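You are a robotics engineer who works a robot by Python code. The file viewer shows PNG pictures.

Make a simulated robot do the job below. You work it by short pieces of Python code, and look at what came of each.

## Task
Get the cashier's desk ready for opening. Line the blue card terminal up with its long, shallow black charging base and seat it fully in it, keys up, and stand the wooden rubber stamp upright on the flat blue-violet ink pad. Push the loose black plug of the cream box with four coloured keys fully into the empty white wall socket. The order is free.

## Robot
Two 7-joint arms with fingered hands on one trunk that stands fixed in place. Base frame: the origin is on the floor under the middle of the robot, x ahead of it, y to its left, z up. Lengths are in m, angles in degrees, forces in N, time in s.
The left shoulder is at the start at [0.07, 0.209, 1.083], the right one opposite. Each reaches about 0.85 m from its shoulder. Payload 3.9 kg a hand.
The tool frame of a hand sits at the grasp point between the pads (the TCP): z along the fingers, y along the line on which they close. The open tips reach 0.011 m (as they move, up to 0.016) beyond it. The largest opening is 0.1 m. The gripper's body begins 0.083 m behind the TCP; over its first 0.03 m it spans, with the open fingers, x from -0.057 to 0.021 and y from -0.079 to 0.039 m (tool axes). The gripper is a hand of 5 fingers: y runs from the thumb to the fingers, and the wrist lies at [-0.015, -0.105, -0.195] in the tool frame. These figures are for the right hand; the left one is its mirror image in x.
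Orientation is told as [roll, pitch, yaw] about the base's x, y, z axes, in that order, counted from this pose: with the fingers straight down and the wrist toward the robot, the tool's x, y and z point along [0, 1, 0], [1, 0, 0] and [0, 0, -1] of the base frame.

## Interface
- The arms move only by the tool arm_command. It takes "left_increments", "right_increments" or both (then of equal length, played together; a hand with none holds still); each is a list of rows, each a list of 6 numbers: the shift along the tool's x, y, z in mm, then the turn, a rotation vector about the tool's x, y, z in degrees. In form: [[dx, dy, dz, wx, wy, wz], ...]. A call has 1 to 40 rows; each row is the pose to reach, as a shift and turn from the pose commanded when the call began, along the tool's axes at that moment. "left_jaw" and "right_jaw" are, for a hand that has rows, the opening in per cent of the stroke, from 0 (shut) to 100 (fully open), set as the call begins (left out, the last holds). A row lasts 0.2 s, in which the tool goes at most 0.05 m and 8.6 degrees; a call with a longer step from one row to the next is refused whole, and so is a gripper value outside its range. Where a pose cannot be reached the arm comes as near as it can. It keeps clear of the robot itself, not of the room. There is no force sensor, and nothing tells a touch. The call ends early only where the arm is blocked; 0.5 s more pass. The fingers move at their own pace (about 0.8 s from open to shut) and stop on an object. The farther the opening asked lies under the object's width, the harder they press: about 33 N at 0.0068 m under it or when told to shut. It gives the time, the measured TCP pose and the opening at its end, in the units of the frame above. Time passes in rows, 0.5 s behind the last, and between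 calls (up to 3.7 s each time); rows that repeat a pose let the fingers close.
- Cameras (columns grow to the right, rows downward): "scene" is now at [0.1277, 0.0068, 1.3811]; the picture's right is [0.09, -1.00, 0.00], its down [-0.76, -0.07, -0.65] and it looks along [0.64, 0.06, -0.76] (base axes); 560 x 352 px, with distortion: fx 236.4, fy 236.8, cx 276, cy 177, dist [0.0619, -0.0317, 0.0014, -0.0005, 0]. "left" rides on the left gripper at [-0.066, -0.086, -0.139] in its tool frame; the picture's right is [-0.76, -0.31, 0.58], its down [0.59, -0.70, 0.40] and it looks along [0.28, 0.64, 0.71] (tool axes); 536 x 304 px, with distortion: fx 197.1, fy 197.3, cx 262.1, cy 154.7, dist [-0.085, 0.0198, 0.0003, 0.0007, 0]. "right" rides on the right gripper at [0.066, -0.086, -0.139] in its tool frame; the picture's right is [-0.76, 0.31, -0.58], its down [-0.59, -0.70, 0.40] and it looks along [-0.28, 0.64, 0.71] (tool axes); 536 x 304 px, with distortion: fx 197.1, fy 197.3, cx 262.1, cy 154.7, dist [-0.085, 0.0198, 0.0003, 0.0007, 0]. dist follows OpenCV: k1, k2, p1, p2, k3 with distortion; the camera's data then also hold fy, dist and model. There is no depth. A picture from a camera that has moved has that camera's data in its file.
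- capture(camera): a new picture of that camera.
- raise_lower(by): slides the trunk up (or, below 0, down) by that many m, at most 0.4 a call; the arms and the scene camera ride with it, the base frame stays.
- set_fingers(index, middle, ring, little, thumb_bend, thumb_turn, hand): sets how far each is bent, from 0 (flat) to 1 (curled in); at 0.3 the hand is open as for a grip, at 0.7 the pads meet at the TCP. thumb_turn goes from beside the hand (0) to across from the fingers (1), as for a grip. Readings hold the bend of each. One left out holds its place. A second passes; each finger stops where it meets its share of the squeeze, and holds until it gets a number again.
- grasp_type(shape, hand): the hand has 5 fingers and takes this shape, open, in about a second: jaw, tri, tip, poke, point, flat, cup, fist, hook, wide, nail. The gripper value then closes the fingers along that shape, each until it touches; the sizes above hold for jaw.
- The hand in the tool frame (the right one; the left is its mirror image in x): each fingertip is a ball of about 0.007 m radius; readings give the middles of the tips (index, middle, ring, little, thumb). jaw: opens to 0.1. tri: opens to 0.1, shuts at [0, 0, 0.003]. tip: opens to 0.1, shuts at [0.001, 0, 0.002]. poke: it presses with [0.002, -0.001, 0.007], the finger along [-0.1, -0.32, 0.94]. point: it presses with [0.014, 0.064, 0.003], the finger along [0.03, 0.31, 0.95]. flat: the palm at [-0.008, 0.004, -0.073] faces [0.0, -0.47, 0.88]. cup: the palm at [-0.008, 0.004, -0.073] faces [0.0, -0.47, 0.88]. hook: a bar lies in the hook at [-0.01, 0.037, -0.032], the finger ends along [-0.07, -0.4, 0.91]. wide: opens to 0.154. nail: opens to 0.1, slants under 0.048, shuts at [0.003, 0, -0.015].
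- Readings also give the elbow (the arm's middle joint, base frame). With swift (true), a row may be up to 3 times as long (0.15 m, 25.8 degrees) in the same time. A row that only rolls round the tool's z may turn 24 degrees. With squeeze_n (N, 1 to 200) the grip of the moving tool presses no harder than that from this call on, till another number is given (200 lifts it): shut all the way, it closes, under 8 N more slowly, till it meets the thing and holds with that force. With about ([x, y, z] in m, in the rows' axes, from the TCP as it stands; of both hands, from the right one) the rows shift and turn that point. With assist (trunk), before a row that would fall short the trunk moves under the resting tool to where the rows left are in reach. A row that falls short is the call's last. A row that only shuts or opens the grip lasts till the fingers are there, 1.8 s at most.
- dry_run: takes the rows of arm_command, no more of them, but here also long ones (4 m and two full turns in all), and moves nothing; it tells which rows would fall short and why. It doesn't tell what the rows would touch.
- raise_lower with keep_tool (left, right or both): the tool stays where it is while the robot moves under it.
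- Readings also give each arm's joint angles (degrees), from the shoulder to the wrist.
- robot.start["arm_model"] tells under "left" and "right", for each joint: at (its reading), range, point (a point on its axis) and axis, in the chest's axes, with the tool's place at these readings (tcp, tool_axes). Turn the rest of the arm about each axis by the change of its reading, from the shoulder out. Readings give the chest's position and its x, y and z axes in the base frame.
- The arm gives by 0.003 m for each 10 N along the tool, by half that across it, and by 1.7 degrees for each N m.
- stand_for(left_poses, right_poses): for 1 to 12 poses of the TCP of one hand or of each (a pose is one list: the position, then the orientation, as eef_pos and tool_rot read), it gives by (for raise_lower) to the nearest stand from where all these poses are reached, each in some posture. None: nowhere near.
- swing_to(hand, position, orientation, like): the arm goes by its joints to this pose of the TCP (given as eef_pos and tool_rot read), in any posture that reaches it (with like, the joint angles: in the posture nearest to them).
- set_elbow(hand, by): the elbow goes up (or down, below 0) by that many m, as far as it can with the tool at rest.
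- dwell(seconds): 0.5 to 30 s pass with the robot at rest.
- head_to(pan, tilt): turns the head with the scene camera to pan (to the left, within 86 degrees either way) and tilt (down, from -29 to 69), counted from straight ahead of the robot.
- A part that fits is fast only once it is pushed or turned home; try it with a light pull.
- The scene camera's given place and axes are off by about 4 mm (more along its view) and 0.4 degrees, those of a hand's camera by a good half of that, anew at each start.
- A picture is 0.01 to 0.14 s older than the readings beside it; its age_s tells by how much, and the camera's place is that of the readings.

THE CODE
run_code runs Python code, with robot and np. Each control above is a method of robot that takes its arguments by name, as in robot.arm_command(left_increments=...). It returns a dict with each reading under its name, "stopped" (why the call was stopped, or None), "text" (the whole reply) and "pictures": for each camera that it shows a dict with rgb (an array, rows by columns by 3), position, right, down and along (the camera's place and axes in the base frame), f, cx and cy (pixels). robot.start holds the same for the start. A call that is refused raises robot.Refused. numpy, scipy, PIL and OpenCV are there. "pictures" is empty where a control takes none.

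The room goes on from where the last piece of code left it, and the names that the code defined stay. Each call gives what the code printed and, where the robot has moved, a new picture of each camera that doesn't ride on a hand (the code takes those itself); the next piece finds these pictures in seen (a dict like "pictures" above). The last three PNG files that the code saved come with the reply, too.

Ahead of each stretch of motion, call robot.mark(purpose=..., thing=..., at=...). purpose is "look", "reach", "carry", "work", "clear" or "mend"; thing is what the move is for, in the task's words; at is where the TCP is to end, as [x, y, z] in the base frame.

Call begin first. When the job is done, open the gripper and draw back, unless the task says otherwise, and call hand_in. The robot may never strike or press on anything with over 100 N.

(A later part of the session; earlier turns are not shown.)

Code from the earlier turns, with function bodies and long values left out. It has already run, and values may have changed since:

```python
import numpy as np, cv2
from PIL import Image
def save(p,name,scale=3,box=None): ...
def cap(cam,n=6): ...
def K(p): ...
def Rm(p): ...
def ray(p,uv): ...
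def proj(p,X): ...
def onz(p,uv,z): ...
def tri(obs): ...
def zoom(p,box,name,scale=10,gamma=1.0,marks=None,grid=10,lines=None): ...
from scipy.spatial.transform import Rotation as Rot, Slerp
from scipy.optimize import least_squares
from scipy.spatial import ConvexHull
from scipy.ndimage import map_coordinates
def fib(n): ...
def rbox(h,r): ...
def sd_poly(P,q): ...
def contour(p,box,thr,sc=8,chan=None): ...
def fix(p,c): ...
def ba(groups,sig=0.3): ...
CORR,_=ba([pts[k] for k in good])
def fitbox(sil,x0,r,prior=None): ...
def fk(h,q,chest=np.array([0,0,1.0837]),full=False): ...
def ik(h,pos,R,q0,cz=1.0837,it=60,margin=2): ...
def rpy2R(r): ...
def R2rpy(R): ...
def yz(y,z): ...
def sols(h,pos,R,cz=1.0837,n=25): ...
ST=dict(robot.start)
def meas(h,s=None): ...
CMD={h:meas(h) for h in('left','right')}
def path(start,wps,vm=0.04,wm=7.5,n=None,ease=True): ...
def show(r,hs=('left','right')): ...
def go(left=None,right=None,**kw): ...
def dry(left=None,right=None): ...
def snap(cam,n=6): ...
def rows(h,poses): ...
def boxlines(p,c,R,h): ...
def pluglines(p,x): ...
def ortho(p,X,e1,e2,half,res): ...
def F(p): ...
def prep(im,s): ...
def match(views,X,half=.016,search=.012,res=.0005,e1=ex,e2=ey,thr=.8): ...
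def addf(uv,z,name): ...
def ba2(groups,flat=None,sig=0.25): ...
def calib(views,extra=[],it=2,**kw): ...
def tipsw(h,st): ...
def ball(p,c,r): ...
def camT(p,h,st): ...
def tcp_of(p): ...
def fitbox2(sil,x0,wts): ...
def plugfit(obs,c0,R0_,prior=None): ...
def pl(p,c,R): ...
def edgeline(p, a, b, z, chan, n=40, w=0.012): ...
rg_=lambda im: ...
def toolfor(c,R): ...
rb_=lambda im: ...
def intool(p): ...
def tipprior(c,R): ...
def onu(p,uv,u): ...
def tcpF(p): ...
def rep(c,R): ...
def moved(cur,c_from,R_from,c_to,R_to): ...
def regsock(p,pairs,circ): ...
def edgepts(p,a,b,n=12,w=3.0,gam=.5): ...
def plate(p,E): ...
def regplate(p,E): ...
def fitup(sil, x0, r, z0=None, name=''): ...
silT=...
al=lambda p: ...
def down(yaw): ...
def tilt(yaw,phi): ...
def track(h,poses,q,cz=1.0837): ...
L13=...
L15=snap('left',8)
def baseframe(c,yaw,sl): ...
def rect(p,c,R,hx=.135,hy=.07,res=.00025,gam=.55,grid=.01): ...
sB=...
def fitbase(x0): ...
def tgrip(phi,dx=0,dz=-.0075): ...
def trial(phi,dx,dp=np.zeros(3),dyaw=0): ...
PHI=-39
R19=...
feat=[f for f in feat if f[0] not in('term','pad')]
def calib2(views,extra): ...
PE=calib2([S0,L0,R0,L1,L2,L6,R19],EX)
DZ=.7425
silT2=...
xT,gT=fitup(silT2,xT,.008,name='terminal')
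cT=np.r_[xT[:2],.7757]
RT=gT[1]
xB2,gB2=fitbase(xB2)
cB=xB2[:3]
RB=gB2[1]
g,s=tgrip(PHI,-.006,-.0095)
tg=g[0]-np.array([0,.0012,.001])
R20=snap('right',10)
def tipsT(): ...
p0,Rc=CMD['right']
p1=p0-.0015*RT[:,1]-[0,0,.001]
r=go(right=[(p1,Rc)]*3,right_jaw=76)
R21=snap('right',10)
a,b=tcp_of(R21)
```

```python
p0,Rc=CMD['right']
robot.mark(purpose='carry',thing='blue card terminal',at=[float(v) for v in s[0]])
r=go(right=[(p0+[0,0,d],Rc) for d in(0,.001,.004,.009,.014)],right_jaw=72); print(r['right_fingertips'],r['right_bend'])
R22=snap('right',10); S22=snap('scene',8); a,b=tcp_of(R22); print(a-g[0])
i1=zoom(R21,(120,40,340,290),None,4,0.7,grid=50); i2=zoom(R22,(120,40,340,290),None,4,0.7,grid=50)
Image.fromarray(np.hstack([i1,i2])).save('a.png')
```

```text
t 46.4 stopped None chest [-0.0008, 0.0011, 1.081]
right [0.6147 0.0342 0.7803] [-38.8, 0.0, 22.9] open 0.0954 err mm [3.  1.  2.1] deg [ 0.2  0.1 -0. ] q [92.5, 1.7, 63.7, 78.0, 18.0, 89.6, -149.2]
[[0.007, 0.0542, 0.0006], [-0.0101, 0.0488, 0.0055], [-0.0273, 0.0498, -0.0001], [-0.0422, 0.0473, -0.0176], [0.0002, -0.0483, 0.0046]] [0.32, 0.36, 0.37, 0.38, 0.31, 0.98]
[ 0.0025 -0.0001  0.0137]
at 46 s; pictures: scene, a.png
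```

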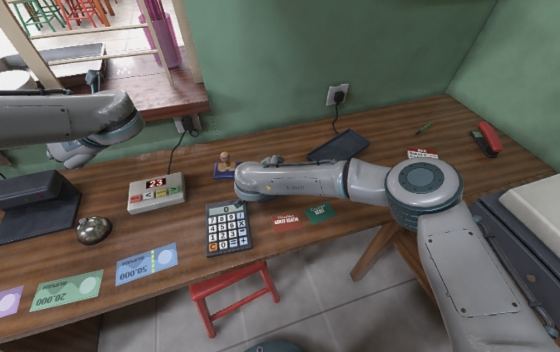

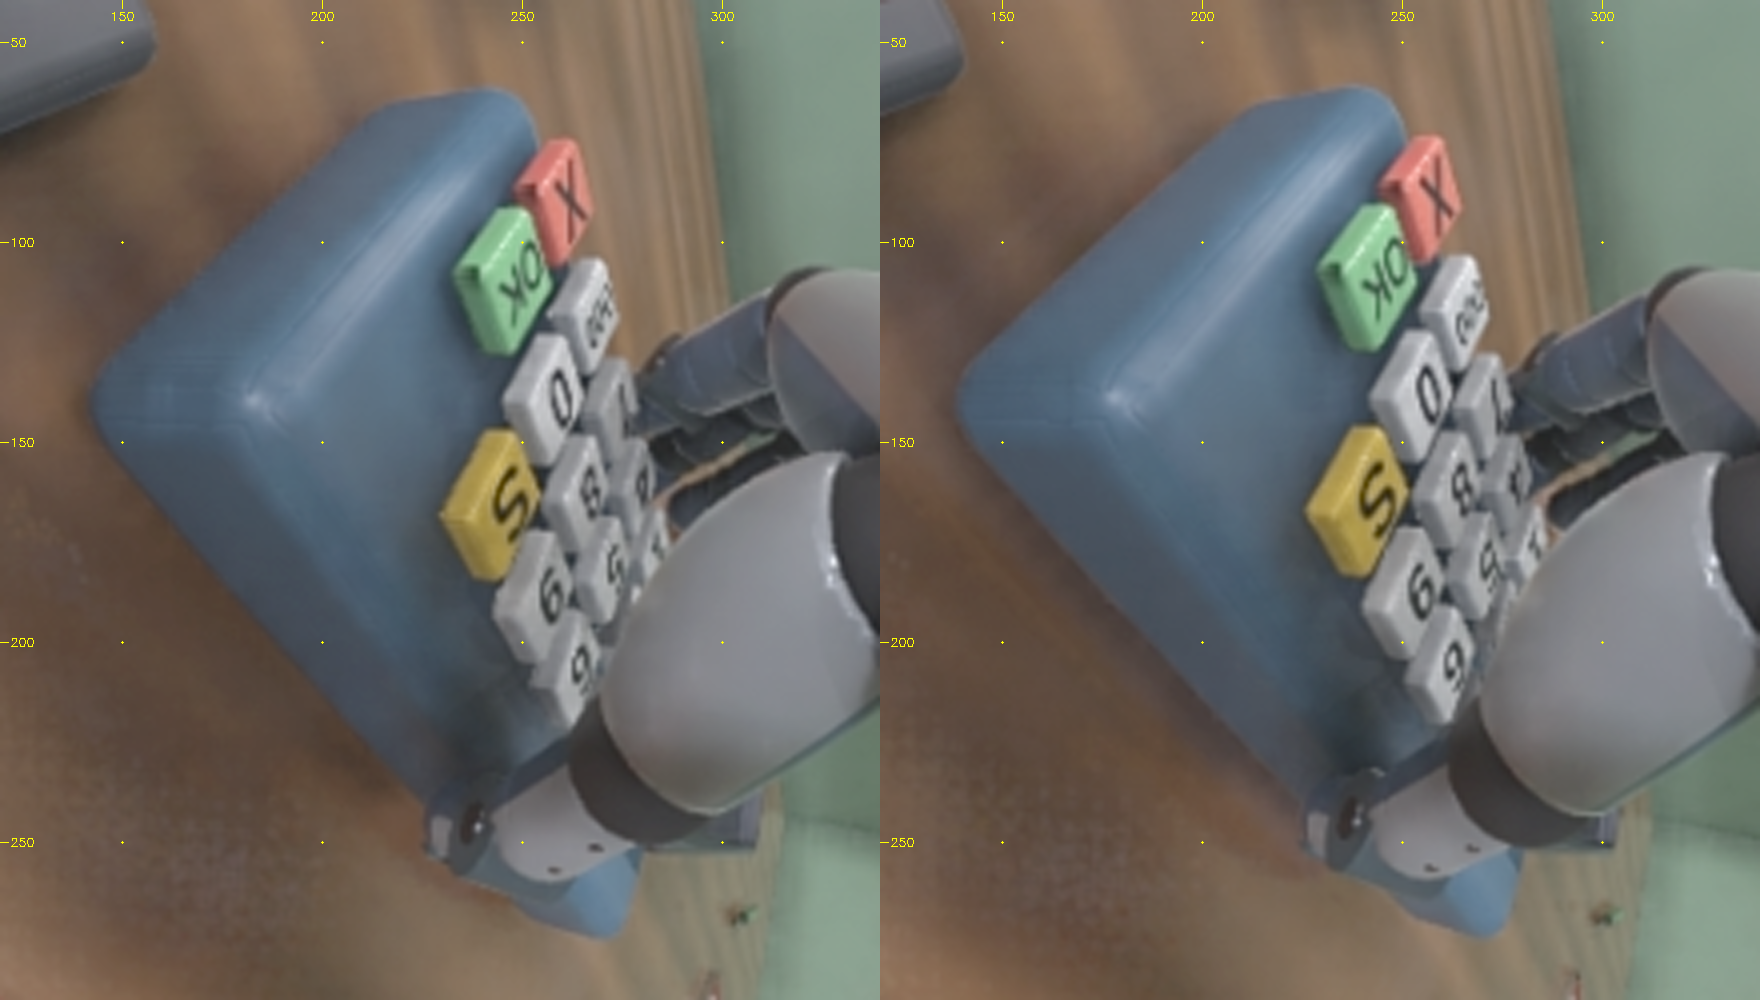

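```python
TH=np.array([.104,.043,.0166]);TR=.007
KEYS=np.array([(f[1]-cT)@RT for f in feat if f[0]=='key'])
R19f=F(R19); R19f['cam']='none'; R19f.pop('d',None); CORR['none']=np.zeros(6)
def virt(q,c,R):
    D=RT@R.T; v=dict(q); v['position']=cT+D@(q['position']-c); v['right'],v['down'],v['along']=(D@Rm(q).T).T; v['cam']='none'; v.pop('d',None); return v
def blue(im): 
    im=im.astype(float); return (im[...,2]-im[...,0])/(im.sum(-1)+20)
def outline(q,c,R,ok,w=5,step=5):
    uv=proj(q,(rbox(TH,TR)-[0,0,TH[2]])@R.T+c); H=ConvexHull(uv); P=uv[H.vertices]; B=blue(q['rgb']); out=[]
    for i in range(len(P)):
        a_,b_=P[i-1],P[i]; L=np.linalg.norm(b_-a_)
        if L<1.5: continue
        d=(b_-a_)/L; n=np.array([d[1],-d[0]])
        for t_ in np.arange(min(L/2,step/2),L,step):
            m=a_+d*t_
            if not ok(*m): continue
            o=np.linspace(-w,w,41); pts_=m+np.outer(o,n); v=map_coordinates(B,[pts_[:,1],pts_[:,0]],order=1)
            gr=-np.gradient(v); k=gr.argmax()
            if v[0]-v[-1]>.08 and 0<k<40: out.append(pts_[k])
    return np.array(out)
okR=lambda u,v:(v<238 and u<252) or (v>262 and u>255)
def termpose(q,c,R,it=3,extra=[]):
    for k in range(it):
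        v=virt(q,c,R); ob=[]
        for kx in KEYS[:9]:
            o=match([R19f,v],cT+RT@kx,half=.007,search=.008 if k==0 else .004,e1=RT[:,0],e2=RT[:,1],thr=.6)
            if o: ob.append((kx,o[1][1]))
        E=outline(q,c,R,okR,w=7 if k==0 else 3); K3=np.array([o[0] for o in ob]);K2=np.array([o[1] for o in ob]); VV=rbox(TH,TR)-[0,0,TH[2]]
        def res(x):
            R2=R@Rot.from_rotvec(x[3:]).as_matrix(); c2=c+x[:3]
            r=[(proj(q,K3@R2.T+c2)-K2).ravel()/.4,sd_poly(proj(q,VV@R2.T+c2),E)/.8]
            for qq,EE,sg in extra: r.append(sd_poly(proj(qq,VV@R2.T+c2),np.array(EE,float))/sg)
            return np.concatenate(r)
        s_=least_squares(res,np.zeros(6),x_scale=[1e-3]*3+[.01]*3,loss='soft_l1'); c=c+s_.x[:3]; R=R@Rot.from_rotvec(s_.x[3:]).as_matrix()
    print('keys',len(ob),'edge',len(E),'rms',np.sqrt(np.mean(s_.fun**2)).round(2)); return c,R
c20,Rt20=termpose(F(R20),cT,RT); print('R20 (should be ~0):',np.round((c20-cT)@RT*1000,1),np.round(Rot.from_matrix(RT.T@Rt20).as_rotvec(degrees=True),2))
c21,Rt21=termpose(F(R21),cT,RT); print('R21',np.round((c21-cT)@RT*1000,1),np.round(Rot.from_matrix(RT.T@Rt21).as_rotvec(degrees=True),2))
c22,Rt22=termpose(F(R22),c21+[.002,0,.010],Rt21); print('R22',np.round((c22-cT)@RT*1000,1),np.round(Rot.from_matrix(RT.T@Rt22).as_rotvec(degrees=True),2))
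print(np.round(((np.array(ST['right_fingertips'])@b.T+a)-c22)@Rt22*1000,1))
zoom(R22,(120,40,340,290),'a.png',4,0.7,grid=50,lines=boxlines(F(R22),c22-Rt22[:,2]*TH[2],Rt22,TH),marks=np.r_[proj(F(R22),KEYS@Rt22.T+c22),outline(F(R22),c22,Rt22,okR,w=3)])
```

```text
keys 9 edge 69 rms 1.05
R20 (should be ~0): [-2.4 -2.1  0.3] [-1.34  0.42 -0.69]
keys 9 edge 66 rms 1.04
R21 [-1.  -3.8  1.5] [-1.5   0.55 -0.22]
keys 9 edge 69 rms 1.09
R22 [-0.8 -0.7 12.3] [-1.05 -0.52  0.32]
[[ -8.9  57.5 -11.8]
 [  7.5  51.8  -5.1]
 [ 17.5  52.4  10. ]
 [ 18.3  49.5  32.9]
 [ -1.9 -45.1 -12.6]]
at 46 s; pictures: a.png
```

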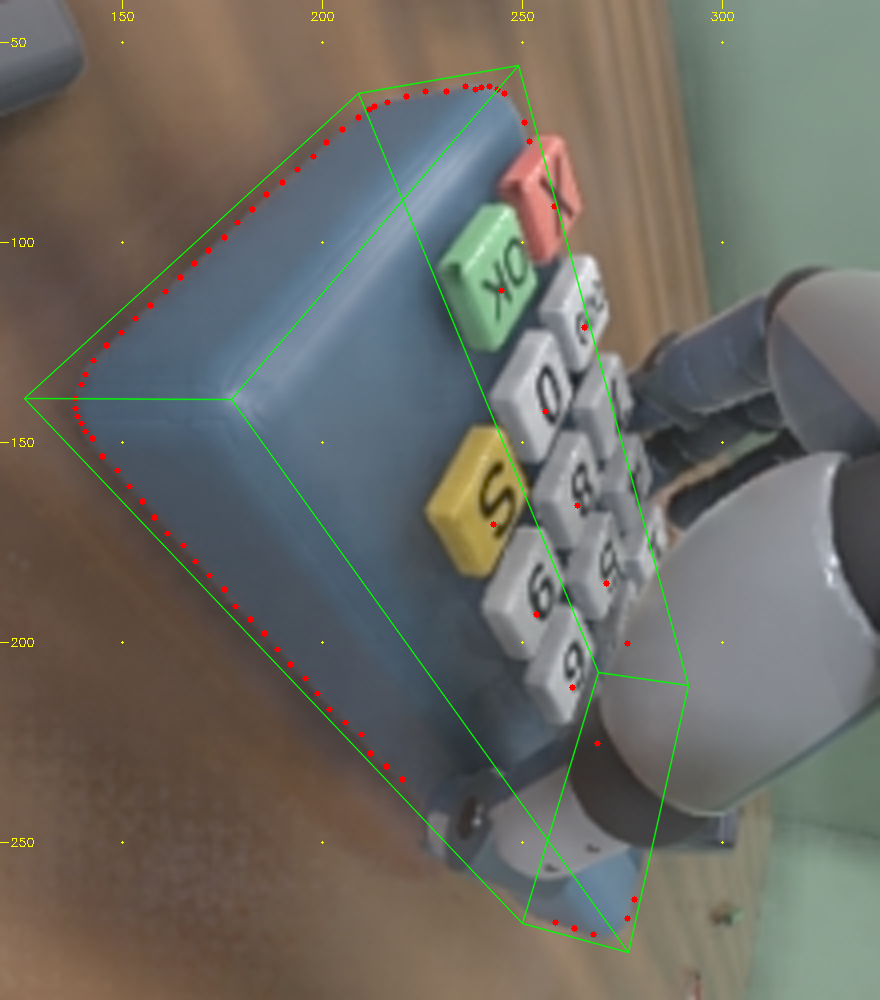

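```python
def keyobs(q,c,R,search=.006):
    v=virt(q,c,R); ob=[]
    for kx in KEYS[:9]:
        o=match([R19f,v],cT+RT@kx,half=.007,search=search,e1=RT[:,0],e2=RT[:,1],thr=.6)
        if o: ob.append((kx,o[1][1]))
    return np.array([o[0] for o in ob]),np.array([o[1] for o in ob])
K3,K2=keyobs(F(R20),cT,RT)
E20=outline(F(R20),c20,Rt20,okR,w=3)
ok19=lambda u,v:(u<200 and v<110) or (u<215 and v>u-20) or (u>243 and 195<v<222)
E19=outline(F(R19),cT,RT,ok19,w=4)
def res(x):
    q=fix(fix(R20,CORR['right']),x[:6]); R2=RT@Rot.from_euler('z',x[11]).as_matrix()
    VV=(rbox(x[6:9],x[9])+[x[12],x[13],-x[8]+x[14]])@R2.T+cT
    r=[x[:3]/.0015,x[3:6]/np.radians(.15),(proj(q,K3@RT.T+cT)-K2).ravel()/.5,(sd_poly(proj(q,VV),E20)-x[10])/.6,(sd_poly(proj(F(R19),VV),E19)-x[10])/.6,[x[10]/.5,(2*x[8]-x[14]-(cT[2]-DZ))/.001,x[14]/.001]]
    for p,qq in silT: r.append(sd_poly(proj(F(p),VV),np.array(qq,float))/.35)
    return np.concatenate(r)
s_=least_squares(res,np.r_[np.zeros(6),TH,TR,.1,0,0,0,0],x_scale=[1e-3]*10+[.3,.003]+[1e-3]*3,loss='soft_l1'); x=s_.x
print('cam',x[:3]*1000,np.degrees(x[3:6]),'size',2*x[6:9],'r',x[9],'bias',x[10],'yaw',np.degrees(x[11]),'off',x[12:]*1000,'rms',np.sqrt(np.mean(s_.fun**2)))
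R20['d']=x[:6]; TH=x[6:9].copy(); TR=x[9]; EB=x[10]
# make the box frame the terminal frame
Kw=KEYS@RT.T+cT; RT=RT@Rot.from_euler('z',x[11]).as_matrix(); cT=cT+RT@x[12:15]; KEYS=(Kw-cT)@RT; print(cT)
def termpose(q,c,R,it=3,extra=[]):
    for k in range(it):
        K3,K2=keyobs(q,c,R,.008 if k==0 else .004); E=outline(q,c,R,okR,w=7 if k==0 else 3); VV=rbox(TH,TR)-[0,0,TH[2]]
        def res(x):
            R2=R@Rot.from_rotvec(x[3:]).as_matrix(); c2=c+x[:3]
            r=[(proj(q,K3@R2.T+c2)-K2).ravel()/.5,(sd_poly(proj(q,VV@R2.T+c2),E)-EB)/.6]
            for qq,EE,sg in extra: r.append(sd_poly(proj(qq,VV@R2.T+c2),np.array(EE,float))/sg)
            return np.concatenate(r)
        s_=least_squares(res,np.zeros(6),x_scale=[1e-3]*3+[.01]*3,loss='soft_l1'); c=c+s_.x[:3]; R=R@Rot.from_rotvec(s_.x[3:]).as_matrix()
    print('keys',len(K3),'edge',len(E),'rms',np.sqrt(np.mean(s_.fun**2)).round(2)); return c,R
c20,Rt20=termpose(F(R20),cT,RT); print('R20 (should be ~0):',np.round((c20-cT)@RT*1000,1),np.round(Rot.from_matrix(RT.T@Rt20).as_rotvec(degrees=True),2))
c22,Rt22=termpose(F(R22),c22,Rt22); print('R22',np.round((c22-cT)@RT*1000,1),np.round(Rot.from_matrix(RT.T@Rt22).as_rotvec(degrees=True),2))
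a,b=tcp_of(R22); print(np.round(((np.array(ST['right_fingertips'])@b.T+a)-c22)@Rt22*1000,1))
TIN=(b.T@(c22-a),b.T@Rt22); print(TIN)
```

```text
cam [-0.0932  1.2933  1.2089] [-0.034  -0.0999  0.1654] size [0.2076 0.088  0.0359] r 0.00887149100428362 bias 0.8057089550955618 yaw -0.4627194282471838 off [ 0.6389  0.1691 -0.342 ] rms 0.9051668327206376
[0.6159 0.029  0.7754]
keys 9 edge 65 rms 0.61
R20 (should be ~0): [-0.  -0.1  0.1] [ 0.02  0.01 -0.06]
keys 9 edge 68 rms 0.71
R22 [-0.2  1.3 11.9] [ 0.02 -0.67  0.83]
[[-10.1  55.1 -12.2]
 [  6.3  49.6  -5.4]
 [ 16.4  50.5   9.6]
 [ 17.2  48.   32.6]
 [ -3.2 -47.4 -11.1]]
(array([-0.0088, -0.0008, -0.0024]), array([[-0.7845,  0.0071, -0.62  ],
       [ 0.0094,  1.    , -0.0005],
       [ 0.62  , -0.0062, -0.7846]]))
at 46 s; pictures: none, as the robot has not moved
```

```python
HT=.033
cBs=cB+RB@np.array([-.0025,0,-.0104+HT])
def toolT(c,R): 
    Rt=R@TIN[1].T; return c-Rt@TIN[0],Rt
lag=a-CMD['right'][0]; print('lag',lag)
hv=toolT(cBs+[0,0,.0185],RB); hv=(hv[0]-.5*lag,hv[1]); st=toolT(cBs,RB); print(hv[0],R2rpy(hv[1]))
p0,Rc=CMD['right']; sl=Slerp([0,1],Rot.from_matrix([Rc,hv[1]]))
cp=path(CMD['right'],[(p0+[.002,-.002,.032],Rc),(p0*.6+hv[0]*.4+[0,0,.04],sl(.45).as_matrix()),(p0*.1+hv[0]*.9+[0,0,.018],sl(.95).as_matrix()),hv],vm=.026,wm=5)
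print(len(cp)); r=dry(right=cp+[(st[0]-[0,0,.003],st[1])])
if 'every row' in r['text']:
    robot.mark(purpose='carry',thing='blue card terminal',at=[float(v) for v in st[0]])
    r=go(right=cp); print(r['right_fingertips'])
    R23=snap('right',10); S23=snap('scene',10)
    a,b=tcp_of(R23); c23,Rt23=a+b@TIN[0],b@TIN[1]
    zoom(R23,(60,10,360,304),'a.png',4,0.6,grid=20,lines=boxlines(F(R23),*gB2))
    zoom(S23,(280,100,400,200),'b.png',9,0.6)
```

```text
lag [0.0039 0.0017 0.0017]
[ 0.7873 -0.1592  0.8052] [-40.8933   0.003   41.7358]
14
every row is in reach
right fingertips at the last pose, as now bent (base frame): [[0.828, -0.117, 0.781], [0.834, -0.132, 0.789], [0.841, -0.139, 0.804], [0.839, -0.141, 0.828], [0.757, -0.191, 0.783]]
t 50.2 stopped None chest [0.0006, -0.0007, 1.0814]
right [ 0.7894 -0.1571  0.8071] [-40.6, -0.3, 41.5] open 0.0952 err mm [2.1 2.1 1.9] deg [ 0.4 -0.  -0.2] q [100.6, 14.6, 42.5, 57.0, 56.4, 28.0, -163.2]
[[0.0061, 0.0545, 0.0013], [-0.0101, 0.0488, 0.0055], [-0.0284, 0.0487, 0.0004], [-0.0422, 0.0473, -0.0176], [0.0011, -0.0482, 0.0051]]
at 50 s; pictures: scene, a.png, b.png
```

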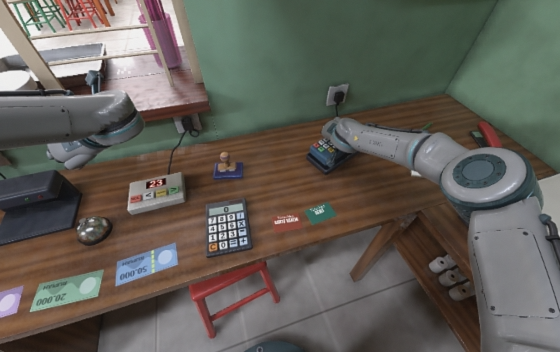

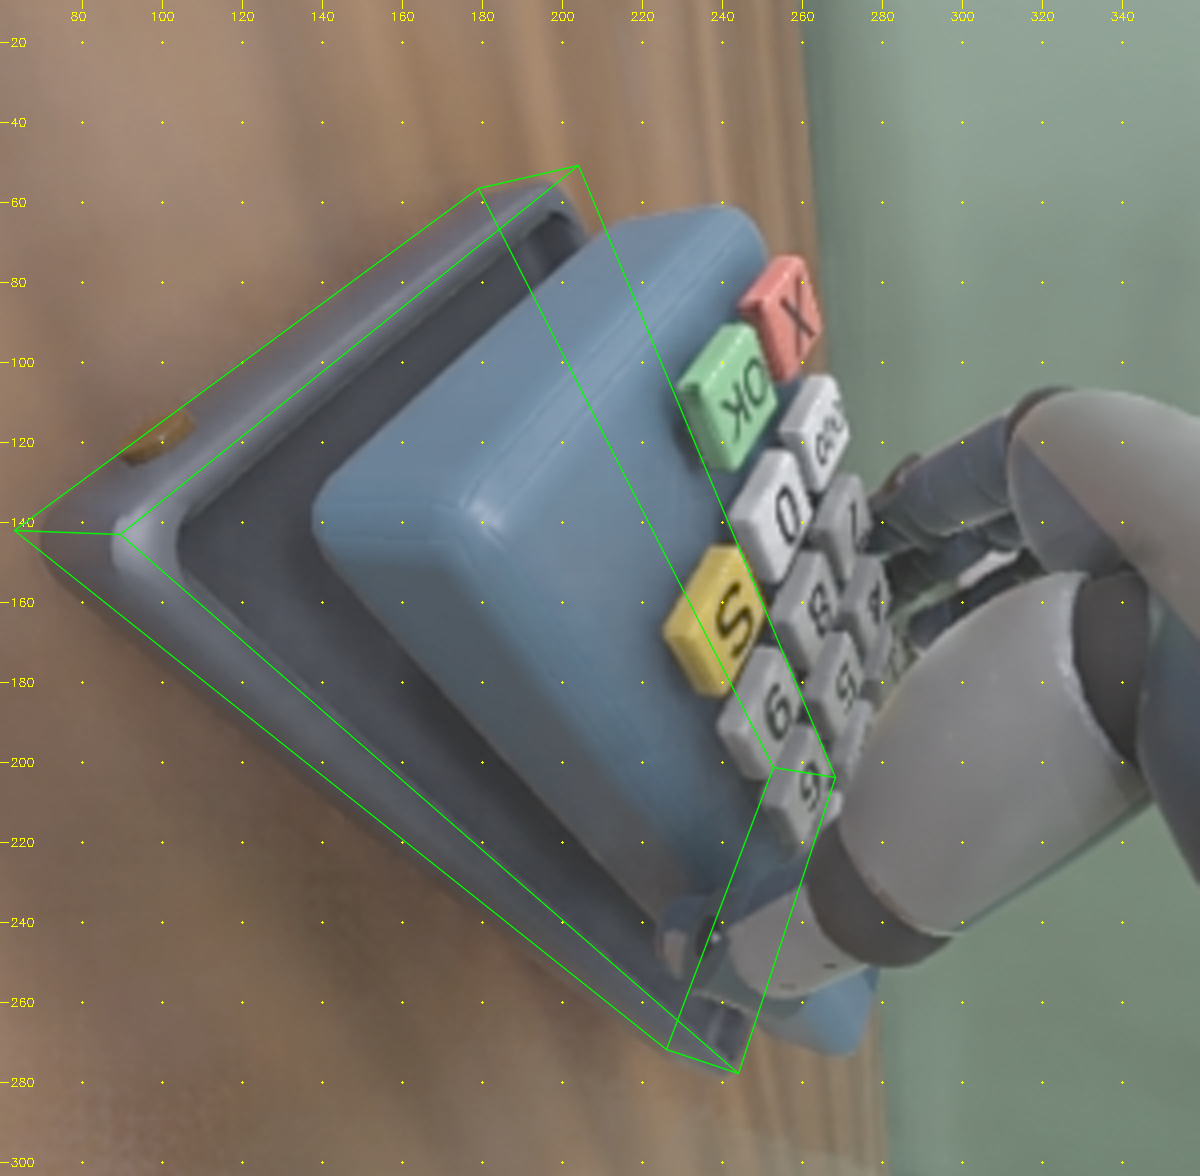

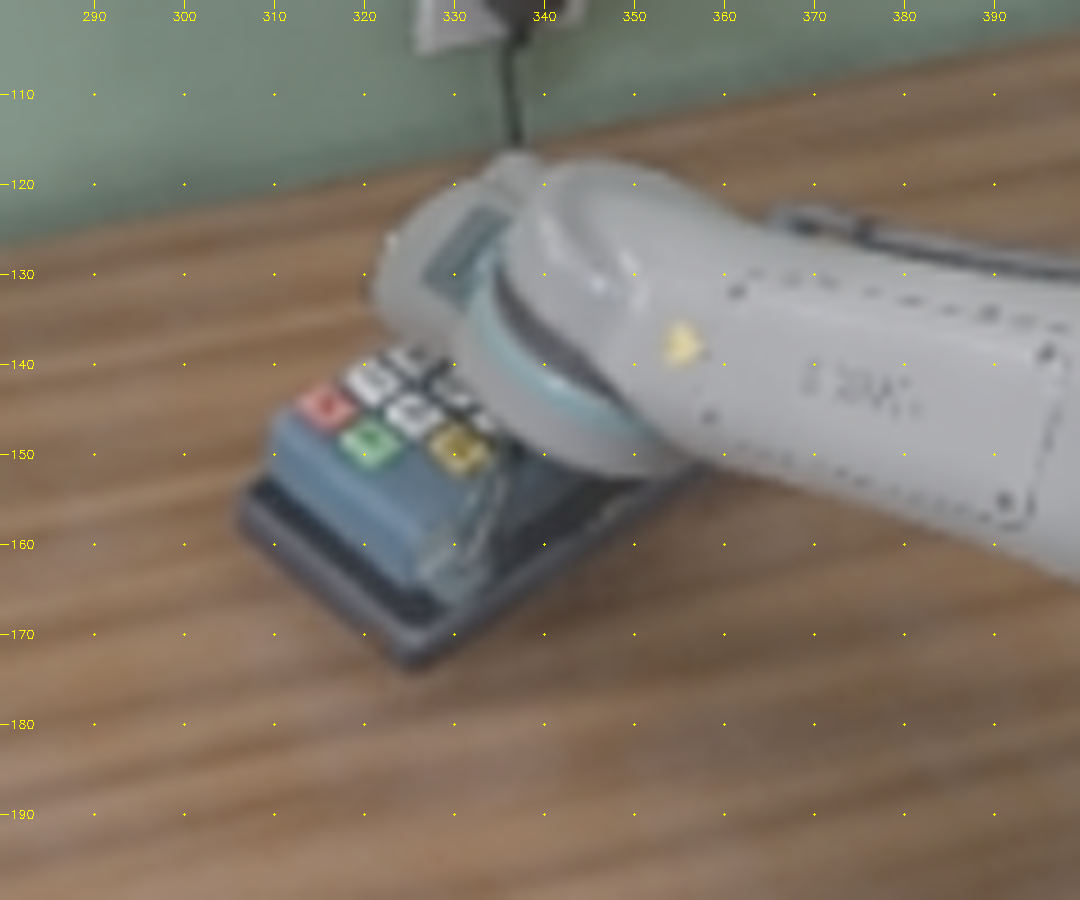

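```python
zoom(R23,(60,45,220,175),'a.png',9,0.6,grid=10)
zoom(R23,(130,180,290,290),'b.png',9,0.6,grid=10)
```

```text
at 50 s; pictures: a.png, b.png
```

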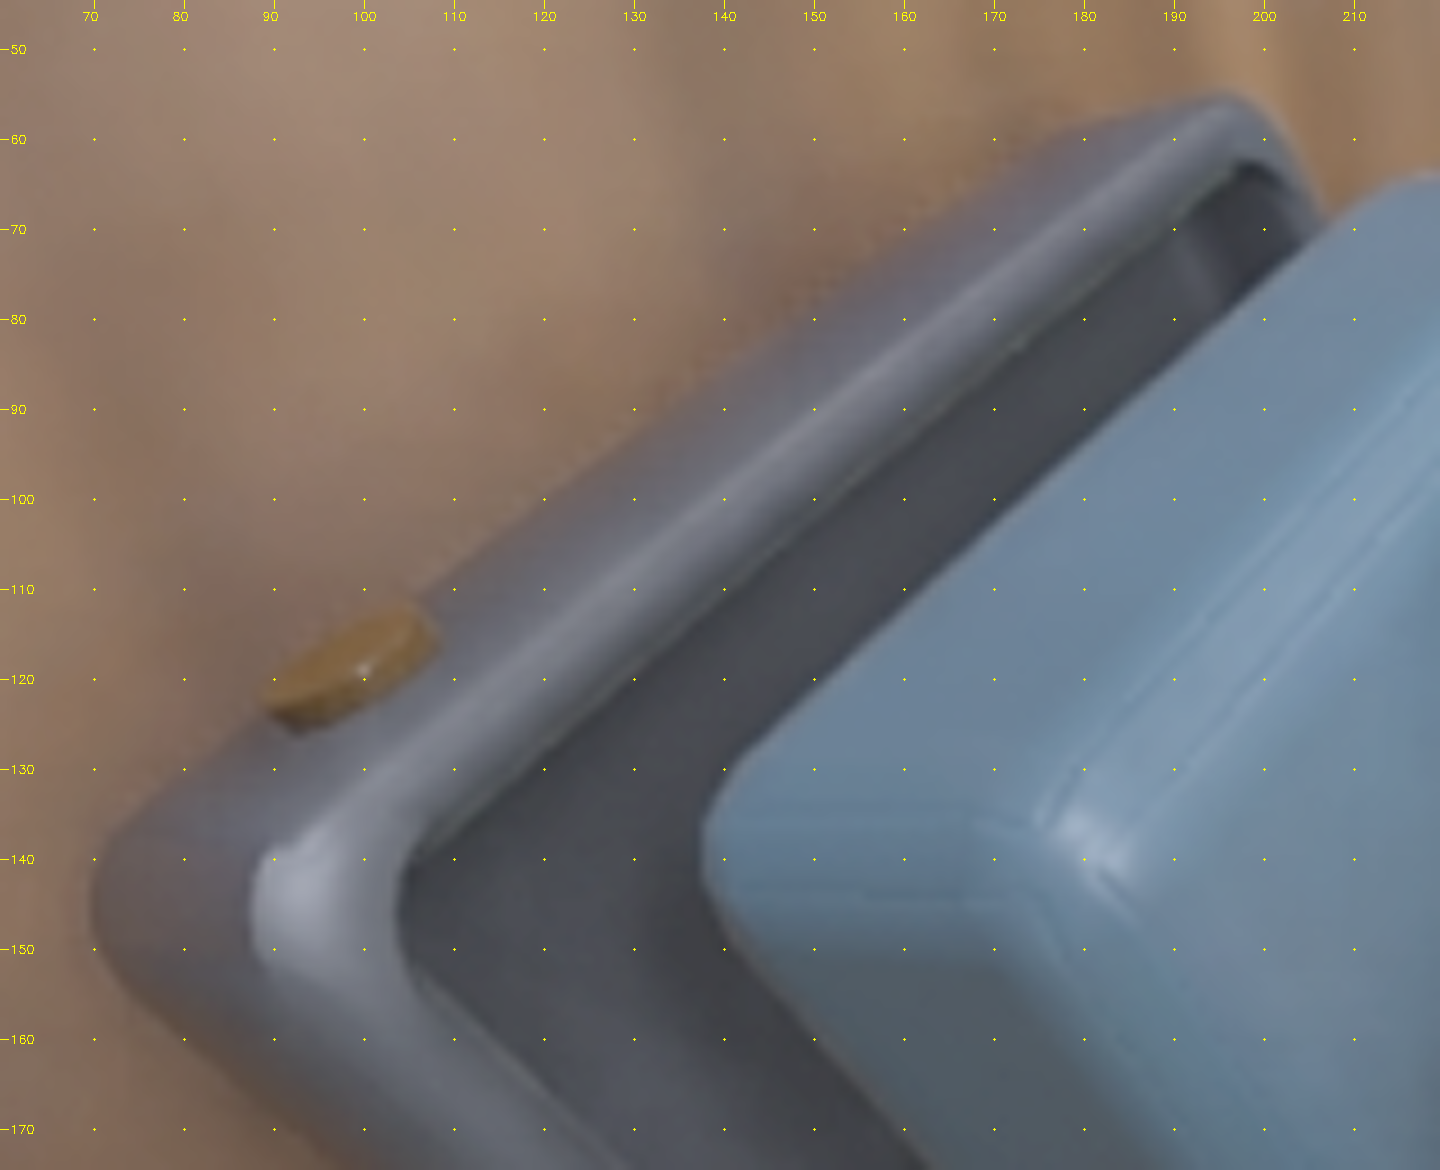

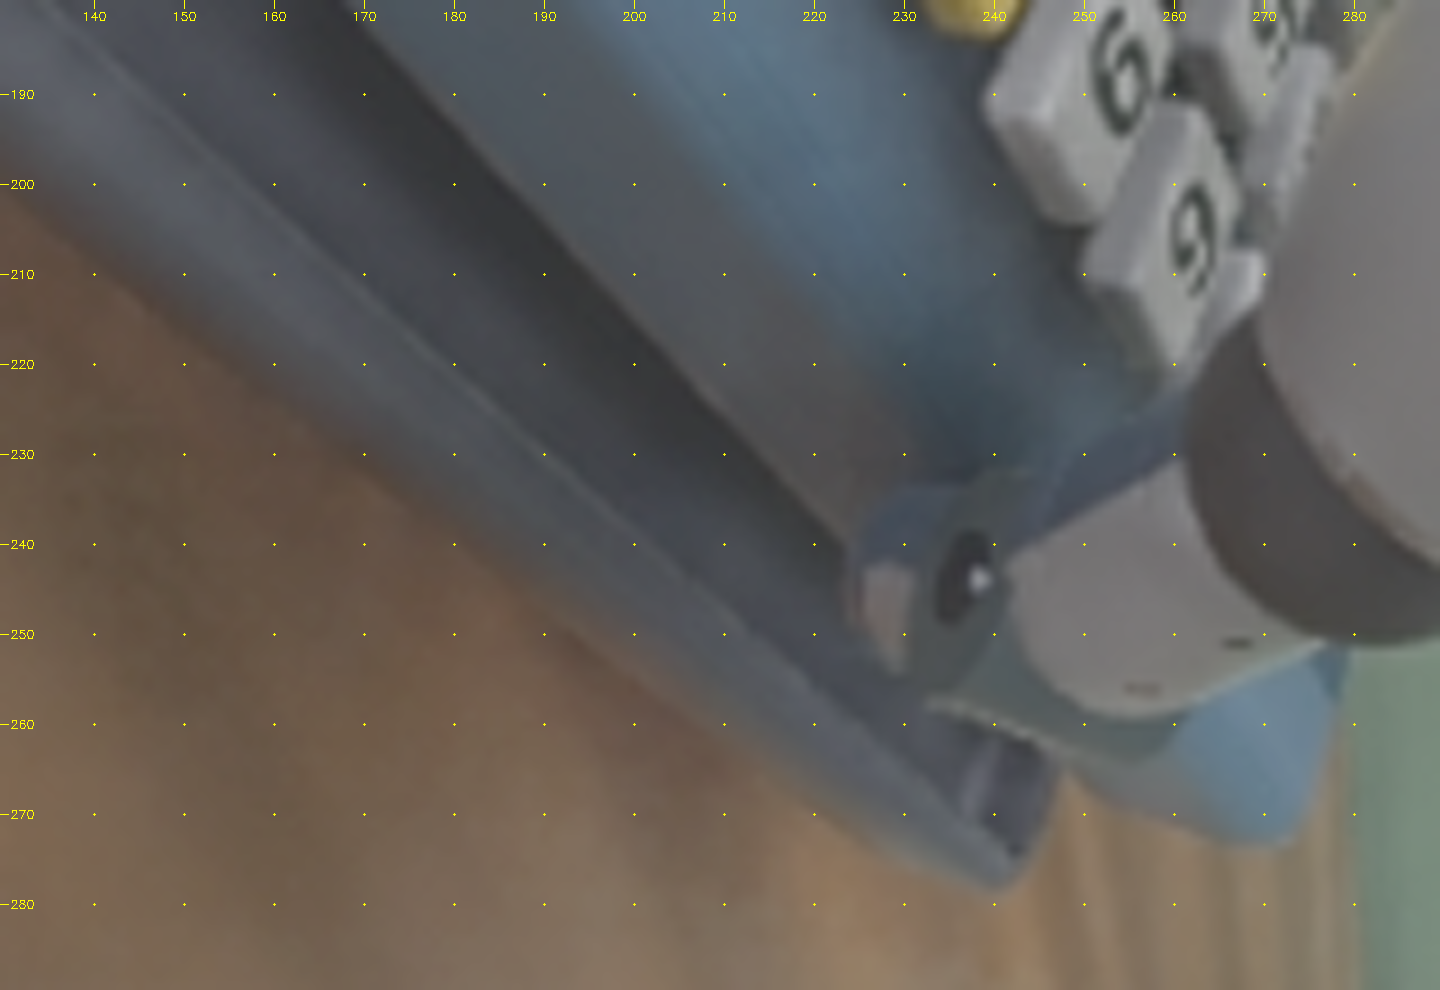

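```python
o23=[(69.5,145),(72,137.3),(80,130.5),(120,100),(150,78),(176,60.3),(182,58),(195,54.5),(199,56),(203,61.5),(206.5,68.3),(72,153.5),(80,160.5),(100,176),(132,202.5),(160,223),(190,248.5),(220,271),(229,275),(240,278.5),(243.5,276),(247.5,265.5)]
i23=[(108,138),(130,120),(160,95),(180,78),(195,64.3),(103.8,145),(105,151),(112,158.5),(127,173),(150,193),(180,221),(210,247),(232,266)]
i13=[(314,250),(322,266),(332,285),(340,300)]; i15=[(291,246),(300,264),(310,284),(318,299)]
ang=np.linspace(0,2*np.pi,64,endpoint=False)+.01; CI=np.c_[np.cos(ang),np.sin(ang)]
def rrect(hx,hy,rc,z): return np.c_[np.sign(CI)*(np.array([hx,hy])-rc)+CI*rc,np.full(len(CI),z)]
def tray(hx,hy,rc,re,t):
    return np.vstack([rrect(hx-re+re*np.cos(a_),hy-re+re*np.cos(a_),max(rc-re+re*np.cos(a_),1e-4),-re+re*np.sin(a_)) for a_ in np.linspace(0,np.pi/2,5)]+[rrect(hx,hy,rc,-t)])
vs=[R23,L13,L15]
def res(x):
    R=baseframe(None,x[3],x[4]); c=x[:3]; VV=tray(x[5],x[6],x[7],.003,x[8])@R.T+c; II=rrect(x[5]-x[9],x[6]-x[9],x[10],-.001)@R.T+c
    r=[[(x[7]-.009)/.003,(x[10]-.005)/.003,(c[2]-x[5]*np.sin(np.radians(x[4]))-x[8]-DZ-.001)/.0015]]
    Q={}
    for i,v in enumerate(vs):
        d=x[11+6*i:17+6*i]; Q[id(v)]=fix(F(v),d); sc=1 if v is R23 else .4; r+=[d[:3]/(.0013*sc),d[3:]/np.radians(.12*sc)]
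    for p,q in sB+[(R23,o23)]: r.append(sd_poly(proj(Q.get(id(p)) or F(p),VV),np.array(q,float))/(.6 if p is R23 else .45))
    r.append(sd_poly(proj(Q[id(R23)],II),np.array(i23,float))/.6)
    r.append(sd_poly(proj(Q[id(L13)],II),np.array(i13,float))/1.2); r.append(sd_poly(proj(Q[id(L15)],II),np.array(i15,float))/1.2)
    return np.concatenate(r)
s_=least_squares(res,np.r_[cB,-47.7,2.6,.115,.0535,.009,.022,.006,.005,np.zeros(18)],x_scale=[1e-3]*3+[.3,.3]+[1e-3]*24,loss='soft_l1'); x=s_.x
print('c',x[:3],'yaw,slope',x[3:5],'outer',2*x[5:7],'rc',x[7],'t',x[8],'wall',x[9],x[10],'rms',np.sqrt(np.mean(s_.fun**2)),'d23',x[11:14]*1000,np.degrees(x[14:17]))
xb3=x.copy(); cB3=x[:3]; RB3=baseframe(None,x[3],x[4]); R23['d']=x[11:17]
print('contacts',(PE[4]-cB3)@RB3,(PE[5]-cB3)@RB3,(PE[6]-cB3)@RB3)
okR=lambda u,v:(u<150 and v<150) or (v<128 and u<252) or (v>262 and u>255)
c23,Rt23=termpose(F(R23),c23,Rt23)
def repT(c,R): print('terminal bottom centre in base frame mm',np.round((c-R[:,2]*HT-cB3)@RB3*1000,1),'rot',np.round(Rot.from_matrix(RB3.T@R).as_rotvec(degrees=True),2))
repT(c23,Rt23)
a,b=tcpF(R23); repT(a+b@TIN[0],b@TIN[1])
def loop(p,P): uv=proj(p,P); return [(uv[i-1],uv[i]) for i in range(len(uv))]
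foot=rrect(.104,.043,.007,-HT)@Rt23.T+c23; foot-=np.outer((foot-cB3)@RB3[:,2],RB3[:,2])
zoom(R23,(60,40,300,290),'a.png',5,0.6,grid=20,lines=loop(F(R23),rrect(x[5]-x[9],x[6]-x[9],x[10],-.001)@RB3.T+cB3)+loop(F(R23),foot)+loop(F(R23),rrect(x[5],x[6],x[7],-x[8])@RB3.T+cB3))
```

```text
c [ 0.7949 -0.1663  0.7705] yaw,slope [-47.7583   2.5696] outer [0.2309 0.1081] rc 0.007902432304475744 t 0.020438238720209095 wall 0.005448023039734467 0.0056291495828143315 rms 0.9223685308539092 d23 [ 0.0019 -1.542   1.3642] [-0.0972 -0.0266  0.0364]
contacts [ 0.0662  0.01   -0.0076] [ 0.0672 -0.0094 -0.0086] [ 0.1027  0.0444 -0.0055]
keys 9 edge 42 rms 1.41
terminal bottom centre in base frame mm [-4.4  3.   9.8] rot [ 0.2   0.57 -0.31]
terminal bottom centre in base frame mm [-3.7  3.3 10.6] rot [ 0.22 -0.   -0.15]
at 50 s; pictures: a.png
```

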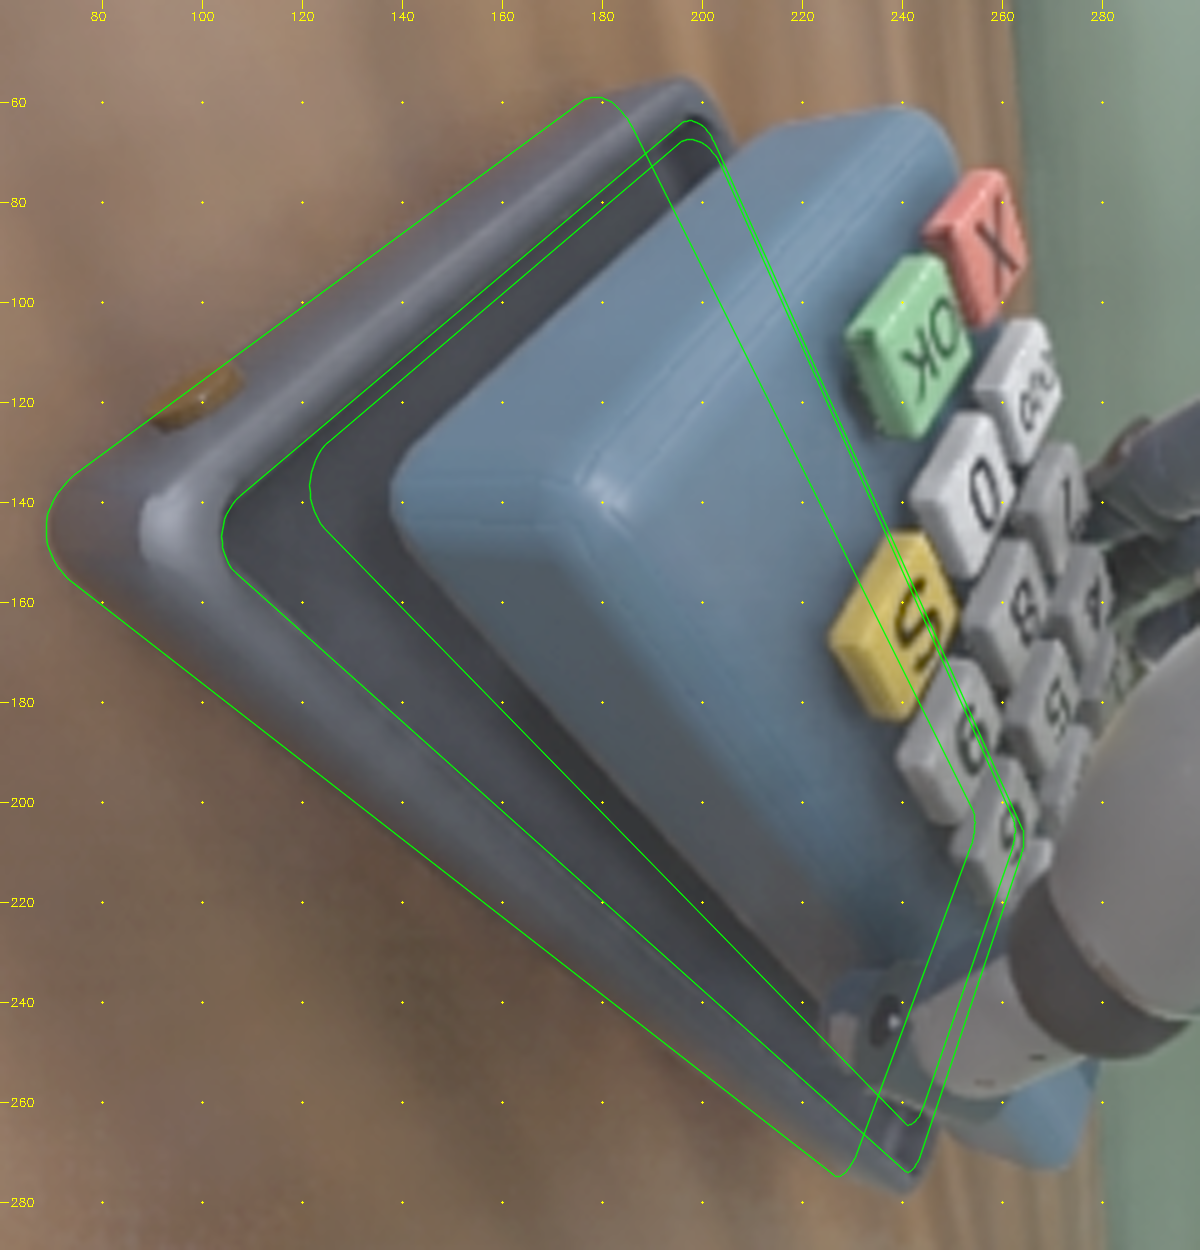

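```python
p0,Rc=CMD['right']
st=[(2.5,-2.2,-3),(3.6,-3.2,-7),(3.6,-3.2,-11.5),(3.6,-3.2,-15.5),(3.6,-3.2,-18.5),(3.6,-3.2,-20.3)]
ps=[(p0+RB3@np.array(d)/1000,Rc) for d in st]
r=dry(right=ps)
if 'every row' in r['text']:
    r=go(right=ps); print(r['right_fingertips'])
    R24=snap('right',10); S24=snap('scene',10)
    zoom(R24,(60,20,340,300),'a.png',4,0.6,grid=20)
    zoom(S24,(280,100,400,200),'b.png',9,0.6)
```

```text
every row is in reach
right fingertips at the last pose, as now bent (base frame): [[0.827, -0.124, 0.782], [0.833, -0.139, 0.79], [0.839, -0.146, 0.805], [0.838, -0.147, 0.829], [0.755, -0.197, 0.782]]
t 51.8 stopped None chest [0.0009, -0.0002, 1.0837]
right [ 0.7884 -0.1624  0.7876] [-40.7, -0.2, 41.5] open 0.0946 err mm [0.4 2.3 2.5] deg [ 0.3 -0.  -0.2] q [100.4, 10.8, 34.2, 54.7, 58.7, 22.5, -155.2]
[[0.0061, 0.0523, 0.0014], [-0.0101, 0.0488, 0.0055], [-0.0271, 0.0496, -0.0005], [-0.0422, 0.0473, -0.0176], [0.0001, -0.048, 0.0043]]
at 52 s; pictures: scene, a.png, b.png
```

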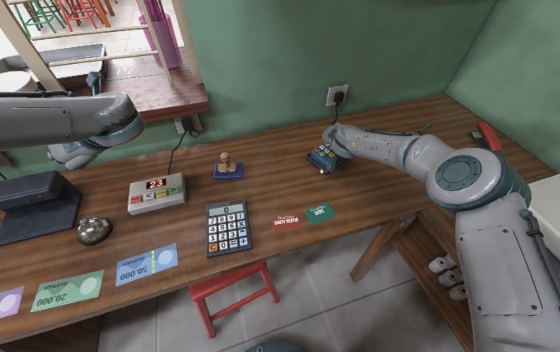

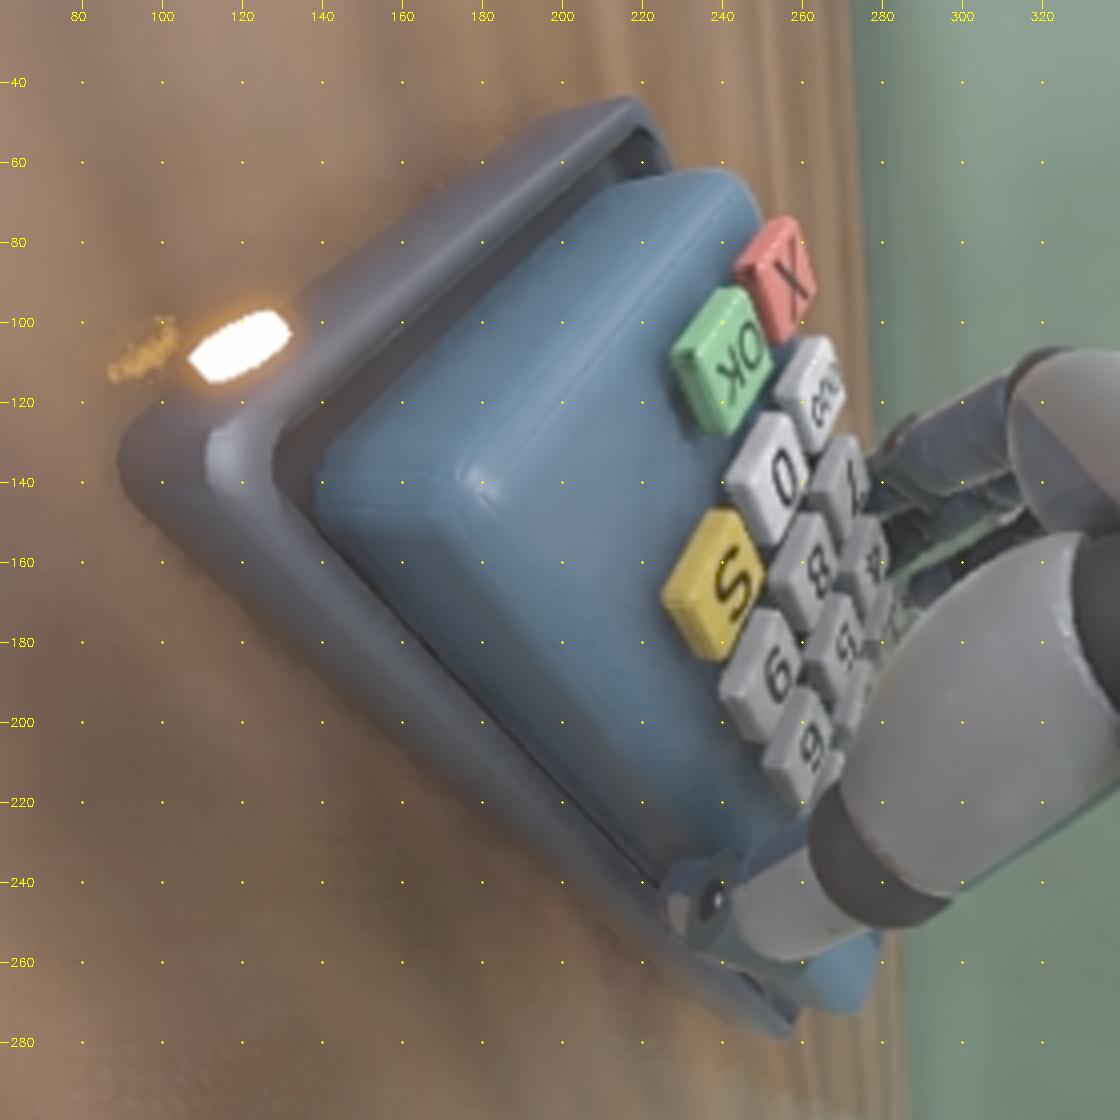

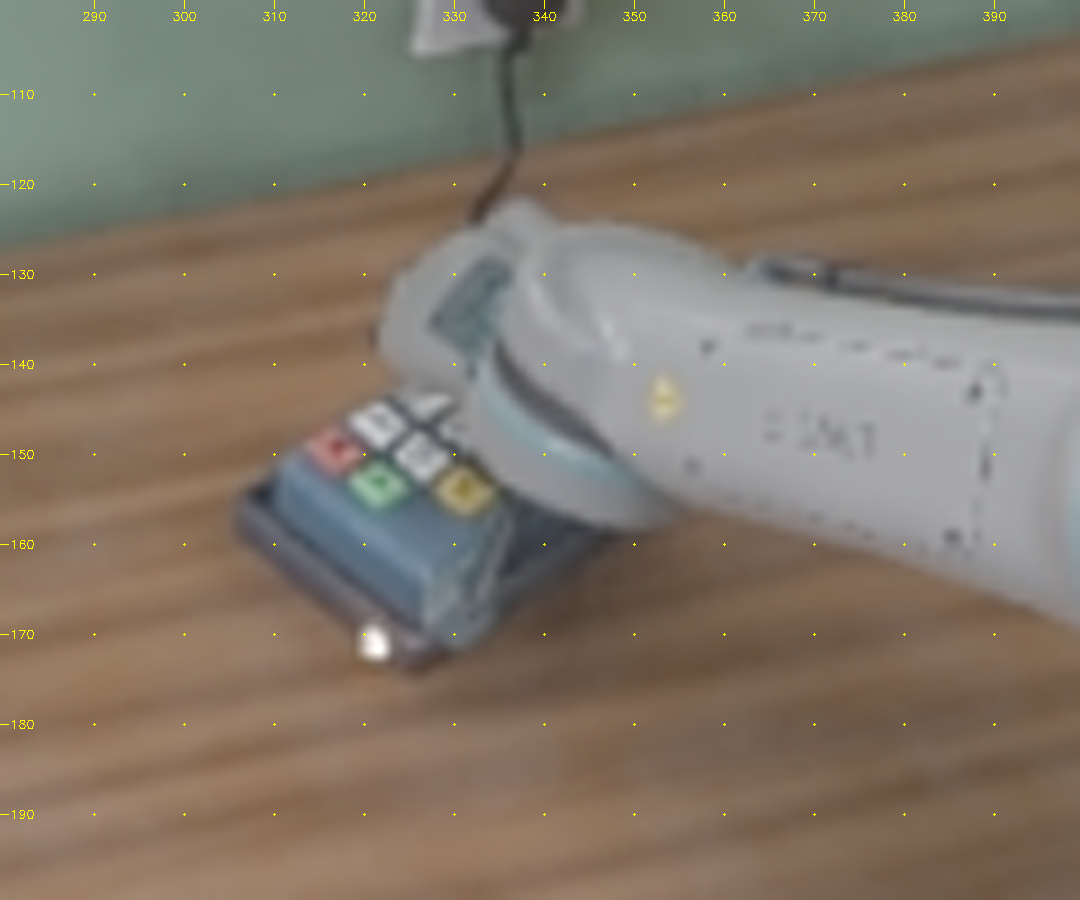

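```python
p0,Rc=CMD['right']
endR=(np.array([.55,-.27,.98]),tilt(32,-36))
rp=[(p0,Rc),(p0+[0,0,.001],Rc)]+path((p0+[0,0,.001],Rc),[(p0+[0,0,.035]-.008*RB3[:,0],Rc),(p0+[-.035,0,.09]-.015*RB3[:,0],Rc),endR],vm=.036)
r=dry(right=rp)
if 'every row' in r['text']:
    robot.mark(purpose='clear',thing='blue card terminal',at=[float(v) for v in endR[0]])
    r=go(right=rp,right_jaw=100)
    R25=snap('right',10); S25=snap('scene',12)
    save(S25,'s.png',3); save(R25,'r.png',3)
    cS=cB3+RB3@np.array([0,0,-.0085+HT])
    zoom(S25,(290,110,390,190),'b.png',12,0.6,lines=boxlines(F(S25),cS-RB3[:,2]*HT/2,RB3,np.array([.104,.043,HT/2])))
```

```text
every row is in reach
right fingertips at the last pose, as now bent (base frame): [[0.593, -0.236, 0.977], [0.598, -0.252, 0.983], [0.604, -0.261, 0.997], [0.603, -0.264, 1.021], [0.511, -0.296, 0.978]]
t 56.2 stopped None chest [0.0007, 0.0004, 1.0841]
right [ 0.5514 -0.2693  0.981 ] [-36.0, 0.2, 32.0] open 0.0998 err mm [1.4 0.7 1. ] deg [-0.1  0.2  0. ] q [166.5, 45.1, 14.4, 124.7, 57.6, 45.0, -160.3]
at 56 s; pictures: scene, s.png, r.png, b.png
```

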